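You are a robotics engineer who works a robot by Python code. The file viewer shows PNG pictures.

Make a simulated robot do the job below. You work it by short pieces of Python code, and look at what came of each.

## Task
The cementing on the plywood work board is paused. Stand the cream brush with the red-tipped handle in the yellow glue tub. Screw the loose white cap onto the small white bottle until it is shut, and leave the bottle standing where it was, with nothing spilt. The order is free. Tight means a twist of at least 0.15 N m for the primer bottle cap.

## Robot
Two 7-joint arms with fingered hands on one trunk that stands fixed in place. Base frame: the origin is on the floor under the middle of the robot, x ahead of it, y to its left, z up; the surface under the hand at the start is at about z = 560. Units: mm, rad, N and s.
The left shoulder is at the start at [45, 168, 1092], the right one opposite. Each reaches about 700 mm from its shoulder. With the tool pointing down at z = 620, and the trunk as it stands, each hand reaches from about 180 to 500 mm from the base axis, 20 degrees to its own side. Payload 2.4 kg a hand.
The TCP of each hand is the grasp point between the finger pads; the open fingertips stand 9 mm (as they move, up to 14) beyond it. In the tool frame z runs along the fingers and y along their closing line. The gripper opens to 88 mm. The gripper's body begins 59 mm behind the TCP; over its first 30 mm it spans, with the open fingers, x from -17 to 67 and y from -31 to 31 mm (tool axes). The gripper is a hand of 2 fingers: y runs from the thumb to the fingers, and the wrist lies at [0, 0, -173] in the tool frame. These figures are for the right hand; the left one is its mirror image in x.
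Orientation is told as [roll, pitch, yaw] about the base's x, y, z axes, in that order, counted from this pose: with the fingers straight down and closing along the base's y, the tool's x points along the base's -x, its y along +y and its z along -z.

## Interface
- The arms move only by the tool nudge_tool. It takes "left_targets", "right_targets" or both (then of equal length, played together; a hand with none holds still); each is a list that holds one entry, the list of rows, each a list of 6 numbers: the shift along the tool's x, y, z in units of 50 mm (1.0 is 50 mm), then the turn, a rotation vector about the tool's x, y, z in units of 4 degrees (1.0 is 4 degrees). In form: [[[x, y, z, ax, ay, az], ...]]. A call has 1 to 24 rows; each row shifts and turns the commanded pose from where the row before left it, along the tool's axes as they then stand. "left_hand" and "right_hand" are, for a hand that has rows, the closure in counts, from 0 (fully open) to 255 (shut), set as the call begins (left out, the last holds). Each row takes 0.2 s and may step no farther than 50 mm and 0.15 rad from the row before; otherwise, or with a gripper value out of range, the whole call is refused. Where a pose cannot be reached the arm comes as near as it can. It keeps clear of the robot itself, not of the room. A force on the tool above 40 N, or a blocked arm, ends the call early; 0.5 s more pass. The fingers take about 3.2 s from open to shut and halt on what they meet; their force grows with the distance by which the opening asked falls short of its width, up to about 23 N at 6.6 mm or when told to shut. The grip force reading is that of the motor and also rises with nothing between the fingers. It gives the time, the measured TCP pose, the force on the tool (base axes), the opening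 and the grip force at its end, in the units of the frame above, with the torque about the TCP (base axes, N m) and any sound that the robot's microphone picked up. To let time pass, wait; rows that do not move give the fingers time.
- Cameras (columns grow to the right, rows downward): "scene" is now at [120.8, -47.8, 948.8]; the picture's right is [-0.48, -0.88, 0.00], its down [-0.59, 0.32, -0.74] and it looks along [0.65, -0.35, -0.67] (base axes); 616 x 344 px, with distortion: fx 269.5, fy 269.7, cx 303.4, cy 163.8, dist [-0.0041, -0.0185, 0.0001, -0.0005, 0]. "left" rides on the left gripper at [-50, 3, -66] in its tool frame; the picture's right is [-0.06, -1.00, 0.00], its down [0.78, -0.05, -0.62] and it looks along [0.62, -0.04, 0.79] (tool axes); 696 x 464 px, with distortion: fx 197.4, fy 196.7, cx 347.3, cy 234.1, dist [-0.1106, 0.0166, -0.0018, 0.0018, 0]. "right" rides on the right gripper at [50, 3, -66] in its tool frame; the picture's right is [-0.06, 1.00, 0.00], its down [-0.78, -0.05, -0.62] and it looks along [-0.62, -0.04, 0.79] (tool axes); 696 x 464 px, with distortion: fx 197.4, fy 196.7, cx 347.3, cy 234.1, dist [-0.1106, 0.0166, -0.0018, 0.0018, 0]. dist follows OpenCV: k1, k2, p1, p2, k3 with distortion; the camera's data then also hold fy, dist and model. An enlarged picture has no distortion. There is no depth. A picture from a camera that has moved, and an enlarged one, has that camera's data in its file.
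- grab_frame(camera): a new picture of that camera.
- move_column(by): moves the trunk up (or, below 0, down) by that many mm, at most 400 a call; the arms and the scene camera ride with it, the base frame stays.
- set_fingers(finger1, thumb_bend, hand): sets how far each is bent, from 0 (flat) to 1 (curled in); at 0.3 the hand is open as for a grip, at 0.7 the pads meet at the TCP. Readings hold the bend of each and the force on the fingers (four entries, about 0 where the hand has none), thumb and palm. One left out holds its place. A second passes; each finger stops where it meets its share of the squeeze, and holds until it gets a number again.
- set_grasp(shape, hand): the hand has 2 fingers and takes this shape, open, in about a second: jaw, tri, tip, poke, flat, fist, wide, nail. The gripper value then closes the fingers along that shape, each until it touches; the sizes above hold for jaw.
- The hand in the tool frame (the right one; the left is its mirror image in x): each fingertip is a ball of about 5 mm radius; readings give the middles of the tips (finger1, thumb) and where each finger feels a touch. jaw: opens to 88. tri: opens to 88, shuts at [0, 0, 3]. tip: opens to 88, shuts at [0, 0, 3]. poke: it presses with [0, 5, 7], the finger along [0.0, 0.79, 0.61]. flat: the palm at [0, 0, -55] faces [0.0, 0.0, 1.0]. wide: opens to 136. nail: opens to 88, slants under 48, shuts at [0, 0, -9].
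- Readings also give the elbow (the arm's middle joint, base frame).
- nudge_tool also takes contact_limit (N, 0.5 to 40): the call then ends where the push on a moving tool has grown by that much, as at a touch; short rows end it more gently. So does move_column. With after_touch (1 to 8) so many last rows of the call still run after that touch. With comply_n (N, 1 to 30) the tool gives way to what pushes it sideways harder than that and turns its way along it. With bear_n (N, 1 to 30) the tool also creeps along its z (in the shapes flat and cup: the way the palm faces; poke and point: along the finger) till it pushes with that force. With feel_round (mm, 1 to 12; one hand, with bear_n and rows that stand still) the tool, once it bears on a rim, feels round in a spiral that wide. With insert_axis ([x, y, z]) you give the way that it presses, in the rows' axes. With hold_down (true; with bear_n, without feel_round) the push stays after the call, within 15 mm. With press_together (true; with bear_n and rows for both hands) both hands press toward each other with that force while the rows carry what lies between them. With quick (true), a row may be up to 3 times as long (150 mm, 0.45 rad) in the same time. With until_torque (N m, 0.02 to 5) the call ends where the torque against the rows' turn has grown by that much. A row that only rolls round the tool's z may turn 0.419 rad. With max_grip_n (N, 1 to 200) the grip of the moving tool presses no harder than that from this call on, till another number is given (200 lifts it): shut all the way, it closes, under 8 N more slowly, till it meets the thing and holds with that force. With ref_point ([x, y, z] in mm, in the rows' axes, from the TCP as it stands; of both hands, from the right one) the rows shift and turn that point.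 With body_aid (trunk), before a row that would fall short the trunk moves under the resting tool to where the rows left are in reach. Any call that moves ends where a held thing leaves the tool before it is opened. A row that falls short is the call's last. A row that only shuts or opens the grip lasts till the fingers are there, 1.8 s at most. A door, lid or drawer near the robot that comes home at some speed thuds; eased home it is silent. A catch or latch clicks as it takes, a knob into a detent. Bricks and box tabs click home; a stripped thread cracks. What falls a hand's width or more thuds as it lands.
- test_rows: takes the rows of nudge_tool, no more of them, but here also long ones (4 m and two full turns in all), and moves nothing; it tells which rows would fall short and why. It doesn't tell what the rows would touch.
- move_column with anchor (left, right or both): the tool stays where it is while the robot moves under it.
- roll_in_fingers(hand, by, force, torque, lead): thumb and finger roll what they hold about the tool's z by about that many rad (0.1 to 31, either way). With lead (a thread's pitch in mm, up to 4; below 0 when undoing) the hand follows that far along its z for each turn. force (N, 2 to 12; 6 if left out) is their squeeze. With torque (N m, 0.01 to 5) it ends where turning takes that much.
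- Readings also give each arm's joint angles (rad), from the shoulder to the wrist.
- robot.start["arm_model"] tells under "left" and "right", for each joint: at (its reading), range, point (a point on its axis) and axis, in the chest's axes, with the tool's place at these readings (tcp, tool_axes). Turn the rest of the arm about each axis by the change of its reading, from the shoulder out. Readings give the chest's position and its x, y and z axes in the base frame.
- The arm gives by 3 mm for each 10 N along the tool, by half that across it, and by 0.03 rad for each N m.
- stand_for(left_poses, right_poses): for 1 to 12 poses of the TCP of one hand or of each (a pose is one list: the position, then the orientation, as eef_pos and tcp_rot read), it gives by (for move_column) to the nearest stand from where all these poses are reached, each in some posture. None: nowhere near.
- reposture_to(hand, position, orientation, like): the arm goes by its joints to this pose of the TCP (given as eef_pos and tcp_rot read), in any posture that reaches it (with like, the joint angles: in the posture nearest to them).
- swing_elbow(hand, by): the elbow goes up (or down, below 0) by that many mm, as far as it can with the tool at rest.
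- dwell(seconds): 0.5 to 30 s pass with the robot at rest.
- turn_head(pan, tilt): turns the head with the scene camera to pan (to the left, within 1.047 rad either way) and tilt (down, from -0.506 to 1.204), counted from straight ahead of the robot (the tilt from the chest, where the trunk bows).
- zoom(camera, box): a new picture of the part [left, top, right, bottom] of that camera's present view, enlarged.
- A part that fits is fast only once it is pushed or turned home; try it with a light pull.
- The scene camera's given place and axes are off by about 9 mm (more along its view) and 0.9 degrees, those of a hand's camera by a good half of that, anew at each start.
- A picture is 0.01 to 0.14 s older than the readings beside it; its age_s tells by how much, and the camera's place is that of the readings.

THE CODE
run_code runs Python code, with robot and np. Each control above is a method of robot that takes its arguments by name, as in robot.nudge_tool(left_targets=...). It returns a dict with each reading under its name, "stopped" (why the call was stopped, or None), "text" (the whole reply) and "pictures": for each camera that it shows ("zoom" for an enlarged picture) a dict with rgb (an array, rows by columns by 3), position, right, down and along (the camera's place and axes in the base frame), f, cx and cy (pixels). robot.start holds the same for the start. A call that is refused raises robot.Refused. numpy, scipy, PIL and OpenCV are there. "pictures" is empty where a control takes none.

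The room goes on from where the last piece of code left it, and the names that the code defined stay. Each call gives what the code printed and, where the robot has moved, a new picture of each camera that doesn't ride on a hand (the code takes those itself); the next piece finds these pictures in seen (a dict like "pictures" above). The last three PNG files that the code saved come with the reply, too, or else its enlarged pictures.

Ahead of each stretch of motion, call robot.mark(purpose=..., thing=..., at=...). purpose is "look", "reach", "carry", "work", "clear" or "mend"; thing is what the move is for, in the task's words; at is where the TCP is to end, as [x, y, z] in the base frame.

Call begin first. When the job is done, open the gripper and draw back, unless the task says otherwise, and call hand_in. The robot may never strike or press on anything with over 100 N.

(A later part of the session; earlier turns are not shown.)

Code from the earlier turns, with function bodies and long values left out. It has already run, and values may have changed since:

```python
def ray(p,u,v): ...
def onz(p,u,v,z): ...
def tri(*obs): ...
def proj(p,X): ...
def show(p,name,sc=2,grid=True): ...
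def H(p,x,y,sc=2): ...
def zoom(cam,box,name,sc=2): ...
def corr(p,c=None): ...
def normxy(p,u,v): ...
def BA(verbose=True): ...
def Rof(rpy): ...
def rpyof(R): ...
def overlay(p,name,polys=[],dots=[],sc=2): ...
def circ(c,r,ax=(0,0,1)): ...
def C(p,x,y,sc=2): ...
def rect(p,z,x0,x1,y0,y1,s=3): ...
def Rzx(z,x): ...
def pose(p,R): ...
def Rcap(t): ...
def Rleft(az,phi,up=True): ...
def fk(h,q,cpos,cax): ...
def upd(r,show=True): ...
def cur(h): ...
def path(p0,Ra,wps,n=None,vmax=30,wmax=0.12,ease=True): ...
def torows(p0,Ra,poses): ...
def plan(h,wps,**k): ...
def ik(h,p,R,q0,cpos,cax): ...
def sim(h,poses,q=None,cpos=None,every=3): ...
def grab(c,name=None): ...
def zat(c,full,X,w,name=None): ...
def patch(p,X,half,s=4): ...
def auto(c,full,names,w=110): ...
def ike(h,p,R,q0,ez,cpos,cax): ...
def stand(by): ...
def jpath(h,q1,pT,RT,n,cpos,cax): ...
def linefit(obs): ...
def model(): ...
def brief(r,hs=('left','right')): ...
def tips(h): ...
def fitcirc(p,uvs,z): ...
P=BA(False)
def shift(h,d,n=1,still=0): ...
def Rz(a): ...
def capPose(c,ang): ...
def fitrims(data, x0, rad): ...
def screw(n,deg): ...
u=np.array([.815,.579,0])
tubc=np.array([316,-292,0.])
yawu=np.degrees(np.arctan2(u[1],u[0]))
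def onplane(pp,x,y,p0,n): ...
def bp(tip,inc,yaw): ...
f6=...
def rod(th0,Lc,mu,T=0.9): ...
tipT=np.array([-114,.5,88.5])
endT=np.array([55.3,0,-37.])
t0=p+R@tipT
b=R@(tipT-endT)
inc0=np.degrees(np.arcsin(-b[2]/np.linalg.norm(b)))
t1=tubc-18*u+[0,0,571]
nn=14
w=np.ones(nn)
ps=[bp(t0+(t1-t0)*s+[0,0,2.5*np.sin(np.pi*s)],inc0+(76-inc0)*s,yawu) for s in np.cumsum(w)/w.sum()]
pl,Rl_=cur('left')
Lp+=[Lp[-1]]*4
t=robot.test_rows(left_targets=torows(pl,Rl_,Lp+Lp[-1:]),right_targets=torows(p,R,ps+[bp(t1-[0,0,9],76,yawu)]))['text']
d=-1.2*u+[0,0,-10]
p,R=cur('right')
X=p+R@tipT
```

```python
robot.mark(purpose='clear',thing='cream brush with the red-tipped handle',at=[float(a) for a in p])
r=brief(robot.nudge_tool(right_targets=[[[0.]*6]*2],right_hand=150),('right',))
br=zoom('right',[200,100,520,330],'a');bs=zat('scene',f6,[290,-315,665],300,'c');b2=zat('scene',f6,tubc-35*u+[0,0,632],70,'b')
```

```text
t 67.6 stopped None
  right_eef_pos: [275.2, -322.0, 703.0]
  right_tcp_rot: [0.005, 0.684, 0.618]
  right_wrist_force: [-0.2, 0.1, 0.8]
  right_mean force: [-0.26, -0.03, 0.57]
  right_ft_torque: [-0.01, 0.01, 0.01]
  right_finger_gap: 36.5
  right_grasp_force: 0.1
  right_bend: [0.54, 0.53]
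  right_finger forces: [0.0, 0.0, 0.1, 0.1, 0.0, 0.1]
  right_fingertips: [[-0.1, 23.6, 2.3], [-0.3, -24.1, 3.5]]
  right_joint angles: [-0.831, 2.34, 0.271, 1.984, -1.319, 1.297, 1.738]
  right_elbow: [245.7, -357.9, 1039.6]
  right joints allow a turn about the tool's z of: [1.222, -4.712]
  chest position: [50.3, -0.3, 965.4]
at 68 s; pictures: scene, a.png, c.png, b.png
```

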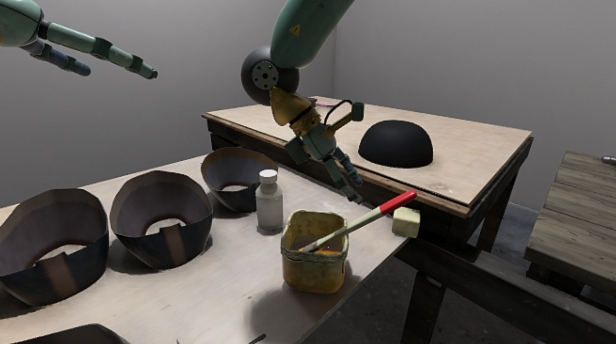

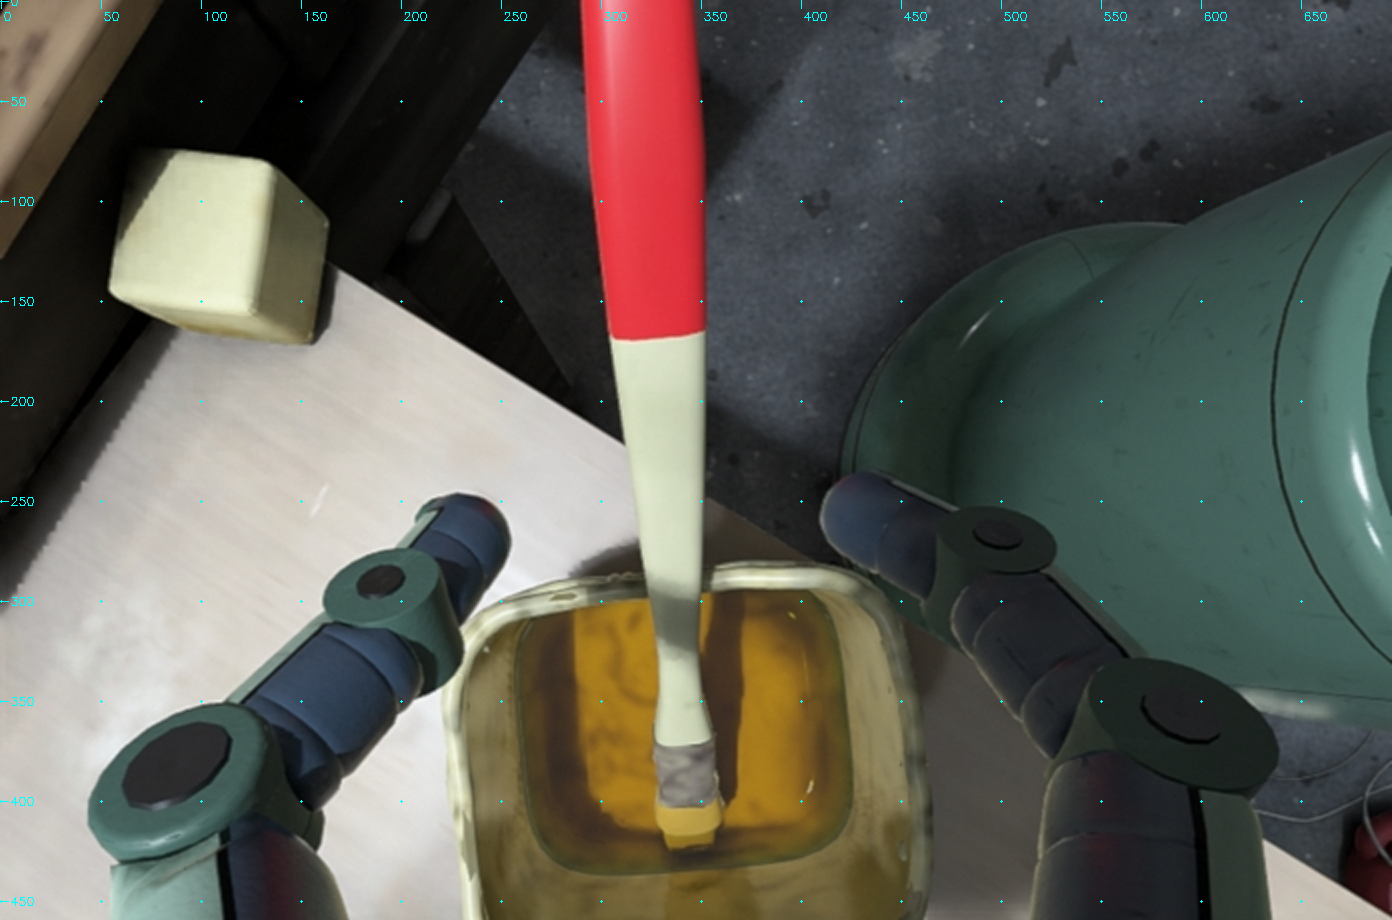

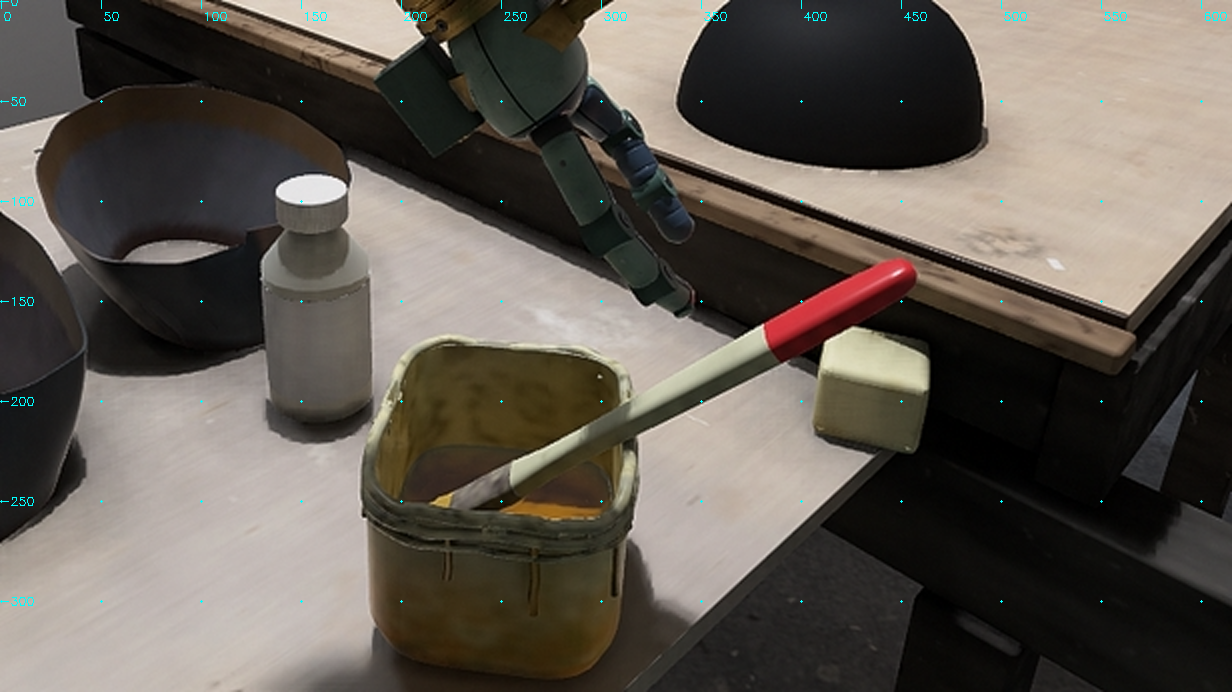

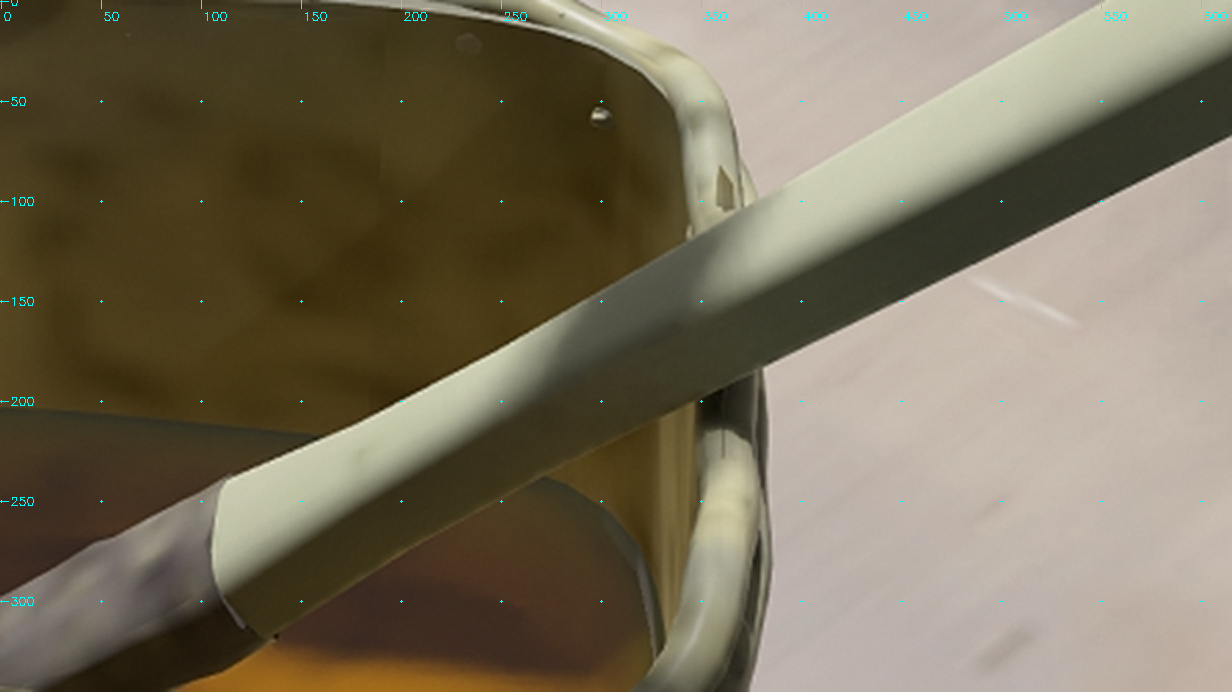

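```python
bs_before=bs;nplane=R[:,1].copy();pplane=p.copy()
p,R=cur('right');Rend=Rof([0,0.15,0.5])
wps=[([285,-328,745],Rof([0,0.5,0.6])),([305,-385,800],Rend)]
rows=plan('right',wps,n=9)
t=robot.test_rows(right_targets=rows)['text'];print(t)
if t.startswith('every row'):
    robot.mark(purpose='clear',thing='cream brush with the red-tipped handle',at=[305,-385,800])
    r=brief(robot.nudge_tool(right_targets=rows,right_hand=0))
    f7=grab('scene');bs=zat('scene',f6,[290,-315,665],300,'c');bb=zat('scene',f7,[457,-316,620],130,'b');grab('right','a')
```

```text
every row is in reach
right fingertips at the last pose, as now bent (base frame): [[293.0, -365.0, 797.0], [316.0, -406.0, 797.0]]
t 69.8 stopped None
  left_eef_pos: [394.2, -109.3, 849.2]
  left_tcp_rot: [0.003, 1.049, 1.976]
  left_wrist_force: [0.8, 0.3, 0.3]
  left_ft_torque: [-0.02, 0.03, 0.01]
  left_finger_gap: 76.0
  left_grasp_force: 0.0
  left_bend: [0.35, 0.35]
  left_finger forces: [0.0, 0.1, 0.0, 0.0, 0.0, 0.0]
  left_fingertips: [[-0.2, 43.4, 3.7], [0.3, -43.6, 3.4]]
  left_joint angles: [1.861, 0.513, -1.768, 2.131, 0.754, -0.539, -0.607]
  left_elbow: [316.6, 279.0, 980.2]
  right_eef_pos: [304.1, -384.5, 800.7]
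  right_tcp_rot: [-0.002, 0.153, 0.502]
  right_wrist_force: [-0.8, -0.3, 0.9]
  right_ft_torque: [0.0, -0.03, -0.02]
  right_finger_gap: 88.0
  right_grasp_force: 0.0
  right_bend: [0.3, 0.3]
  right_finger forces: [0.1, 0.1, 0.0, 0.0, 0.0, 0.0]
  right_fingertips: [[0.7, 48.4, 3.1], [-0.5, -50.7, 3.2]]
  right_joint angles: [0.223, 1.925, -0.251, 2.0, -1.354, 1.386, 1.414]
  right_elbow: [91.4, -421.9, 1051.7]
  right joints allow a turn about the tool's z of: [1.92, -4.363]
  chest position: [50.8, -0.8, 963.8]
at 70 s; pictures: scene, c.png, b.png, a.png
```

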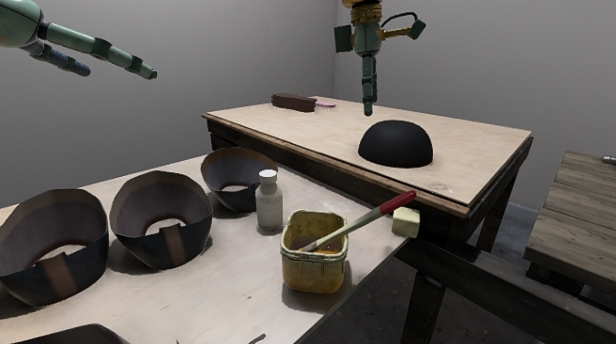

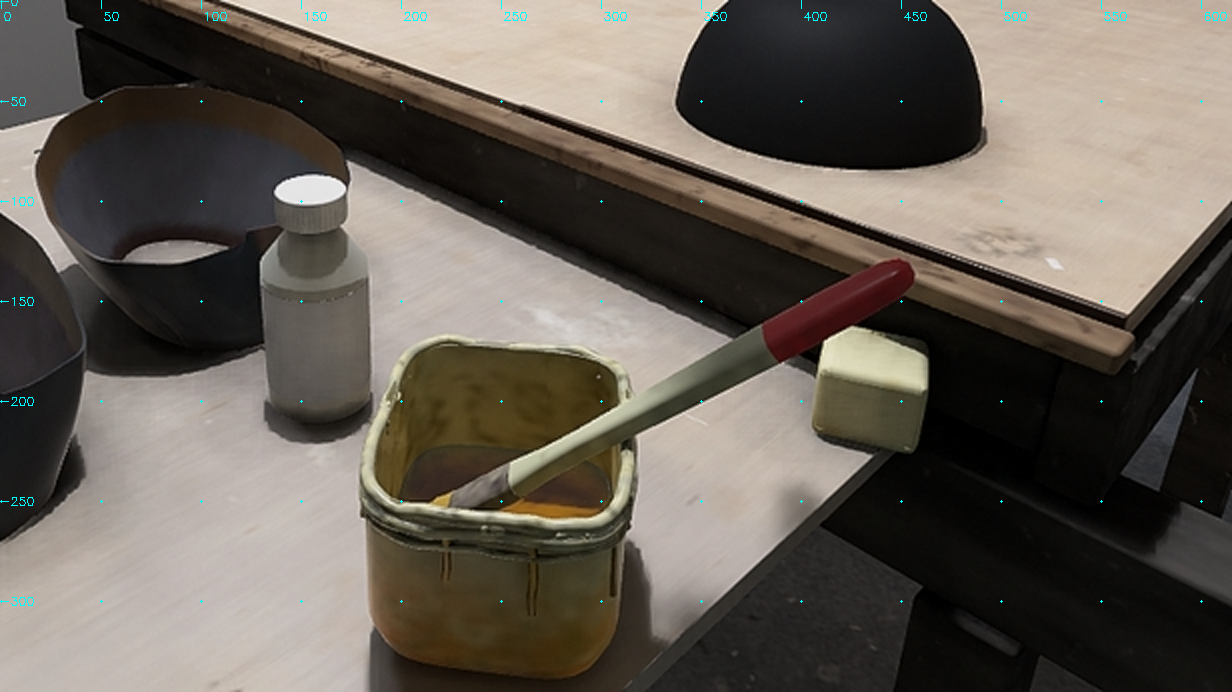

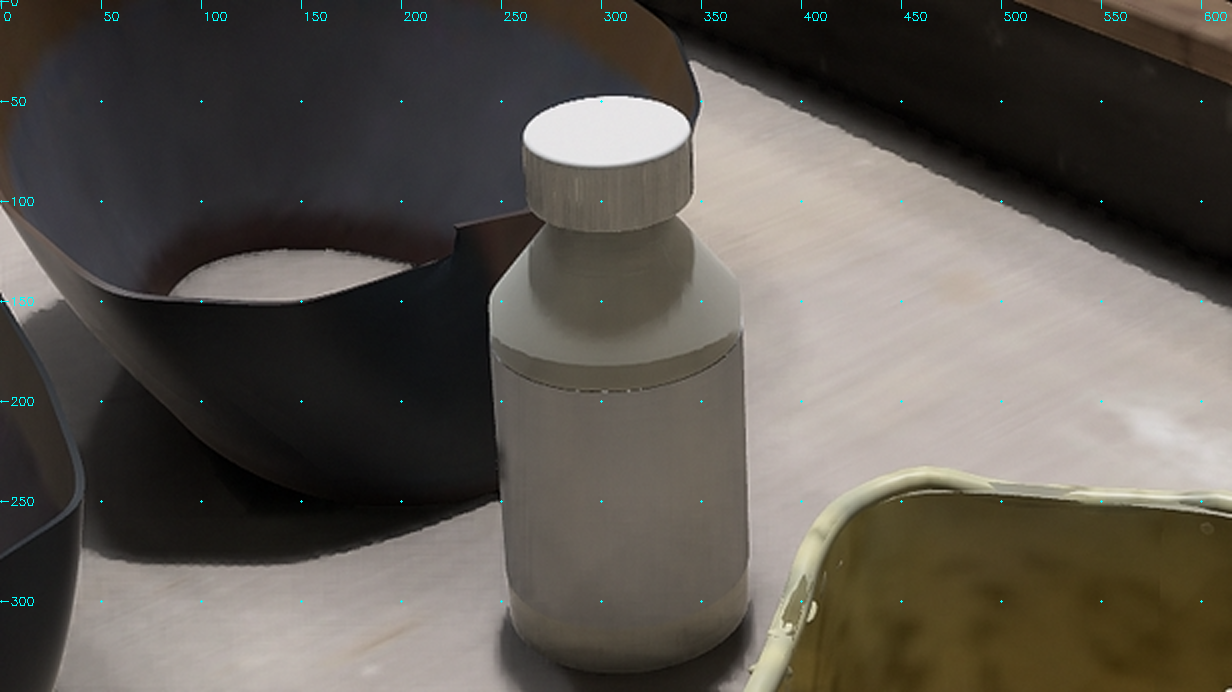

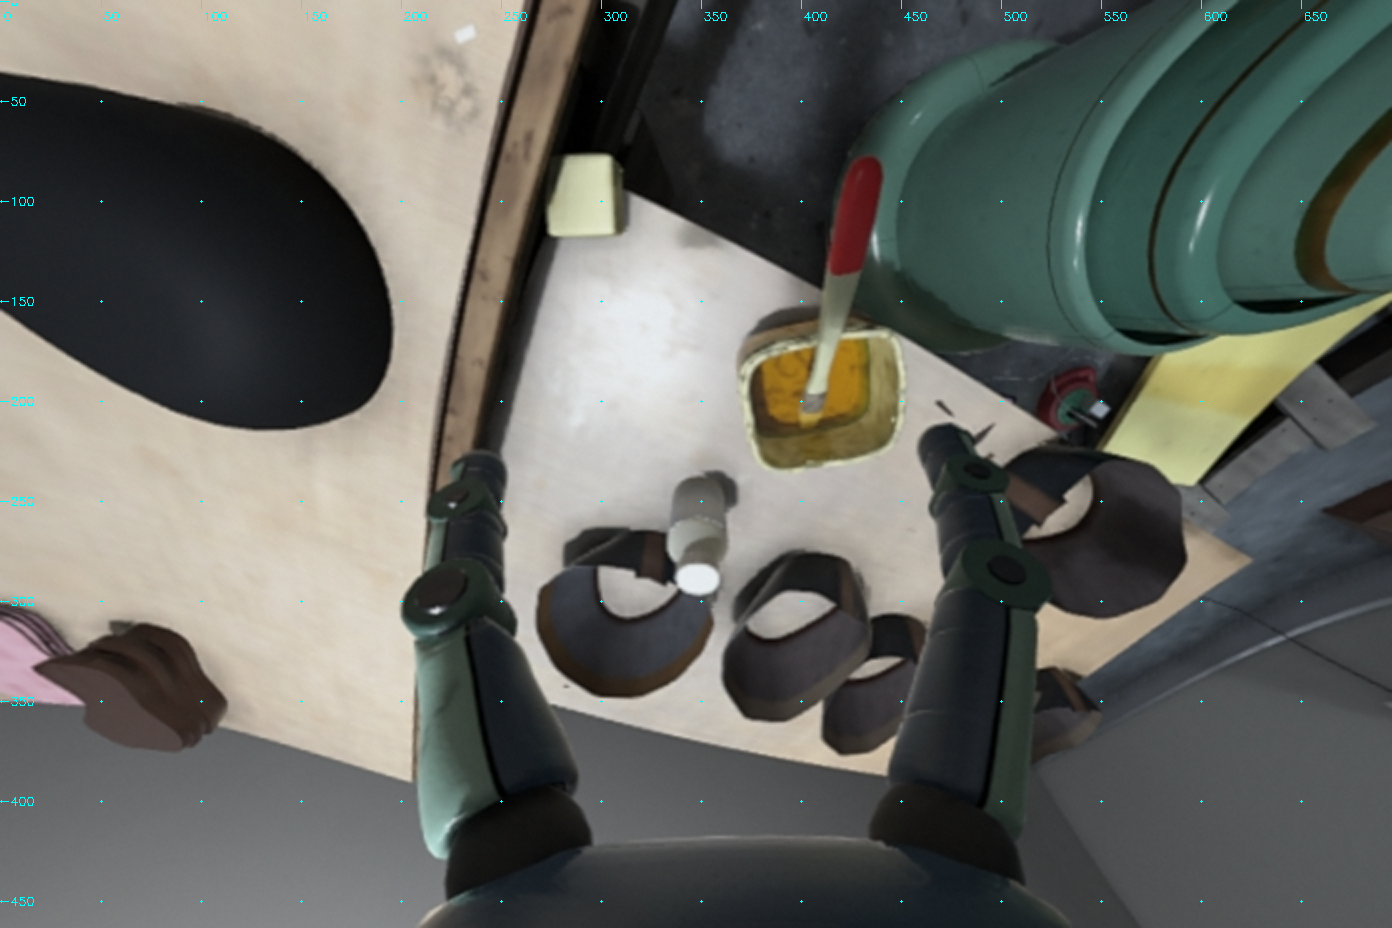

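```python
fr=grab('right')
print('cap top',tri(C(bb,607,131),C(fr,697,579)),'was',P['neck'])
A_,_=tri(C(bs,516,478),C(fr,815,394));B_,_=tri(C(bs,910,266),C(fr,866,158));b=(B_-A_)/np.linalg.norm(B_-A_)
print('lean',np.degrees(np.arccos(b[2])),'tip',A_-b*56.5)
zoom('right',[310,70,470,310],'a');
```

```text
cap top (array([ 458. , -317.7,  664.7]), [0.5, 0.5]) was [ 452.951 -316.523  663.355]
lean 50.520714315909686 tip [ 349.604 -270.36   572.277]
at 70 s; pictures: a.png
```

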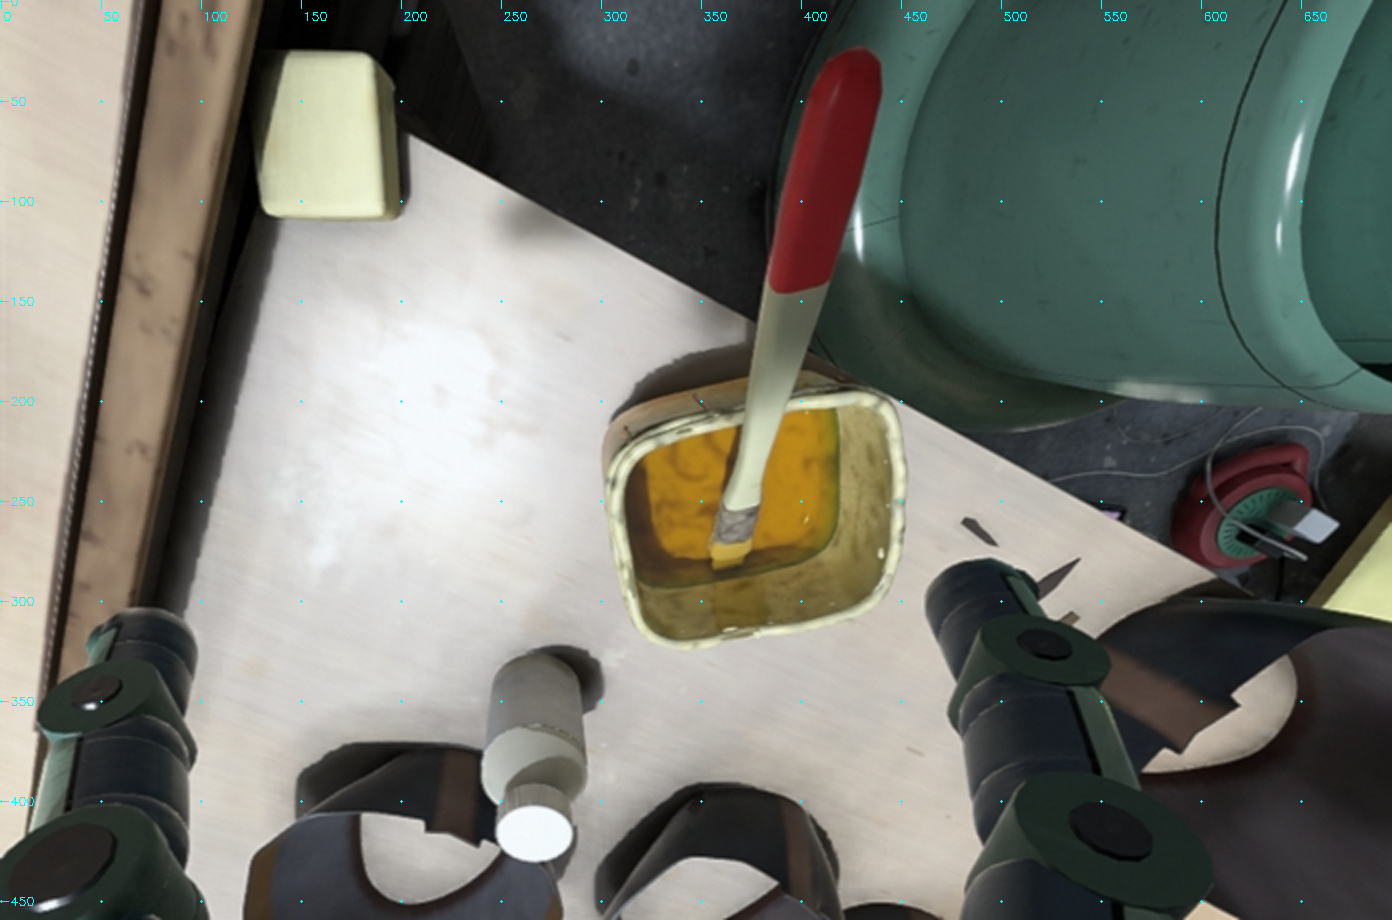

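Request:
hand_in()

```text
Handed in.
```

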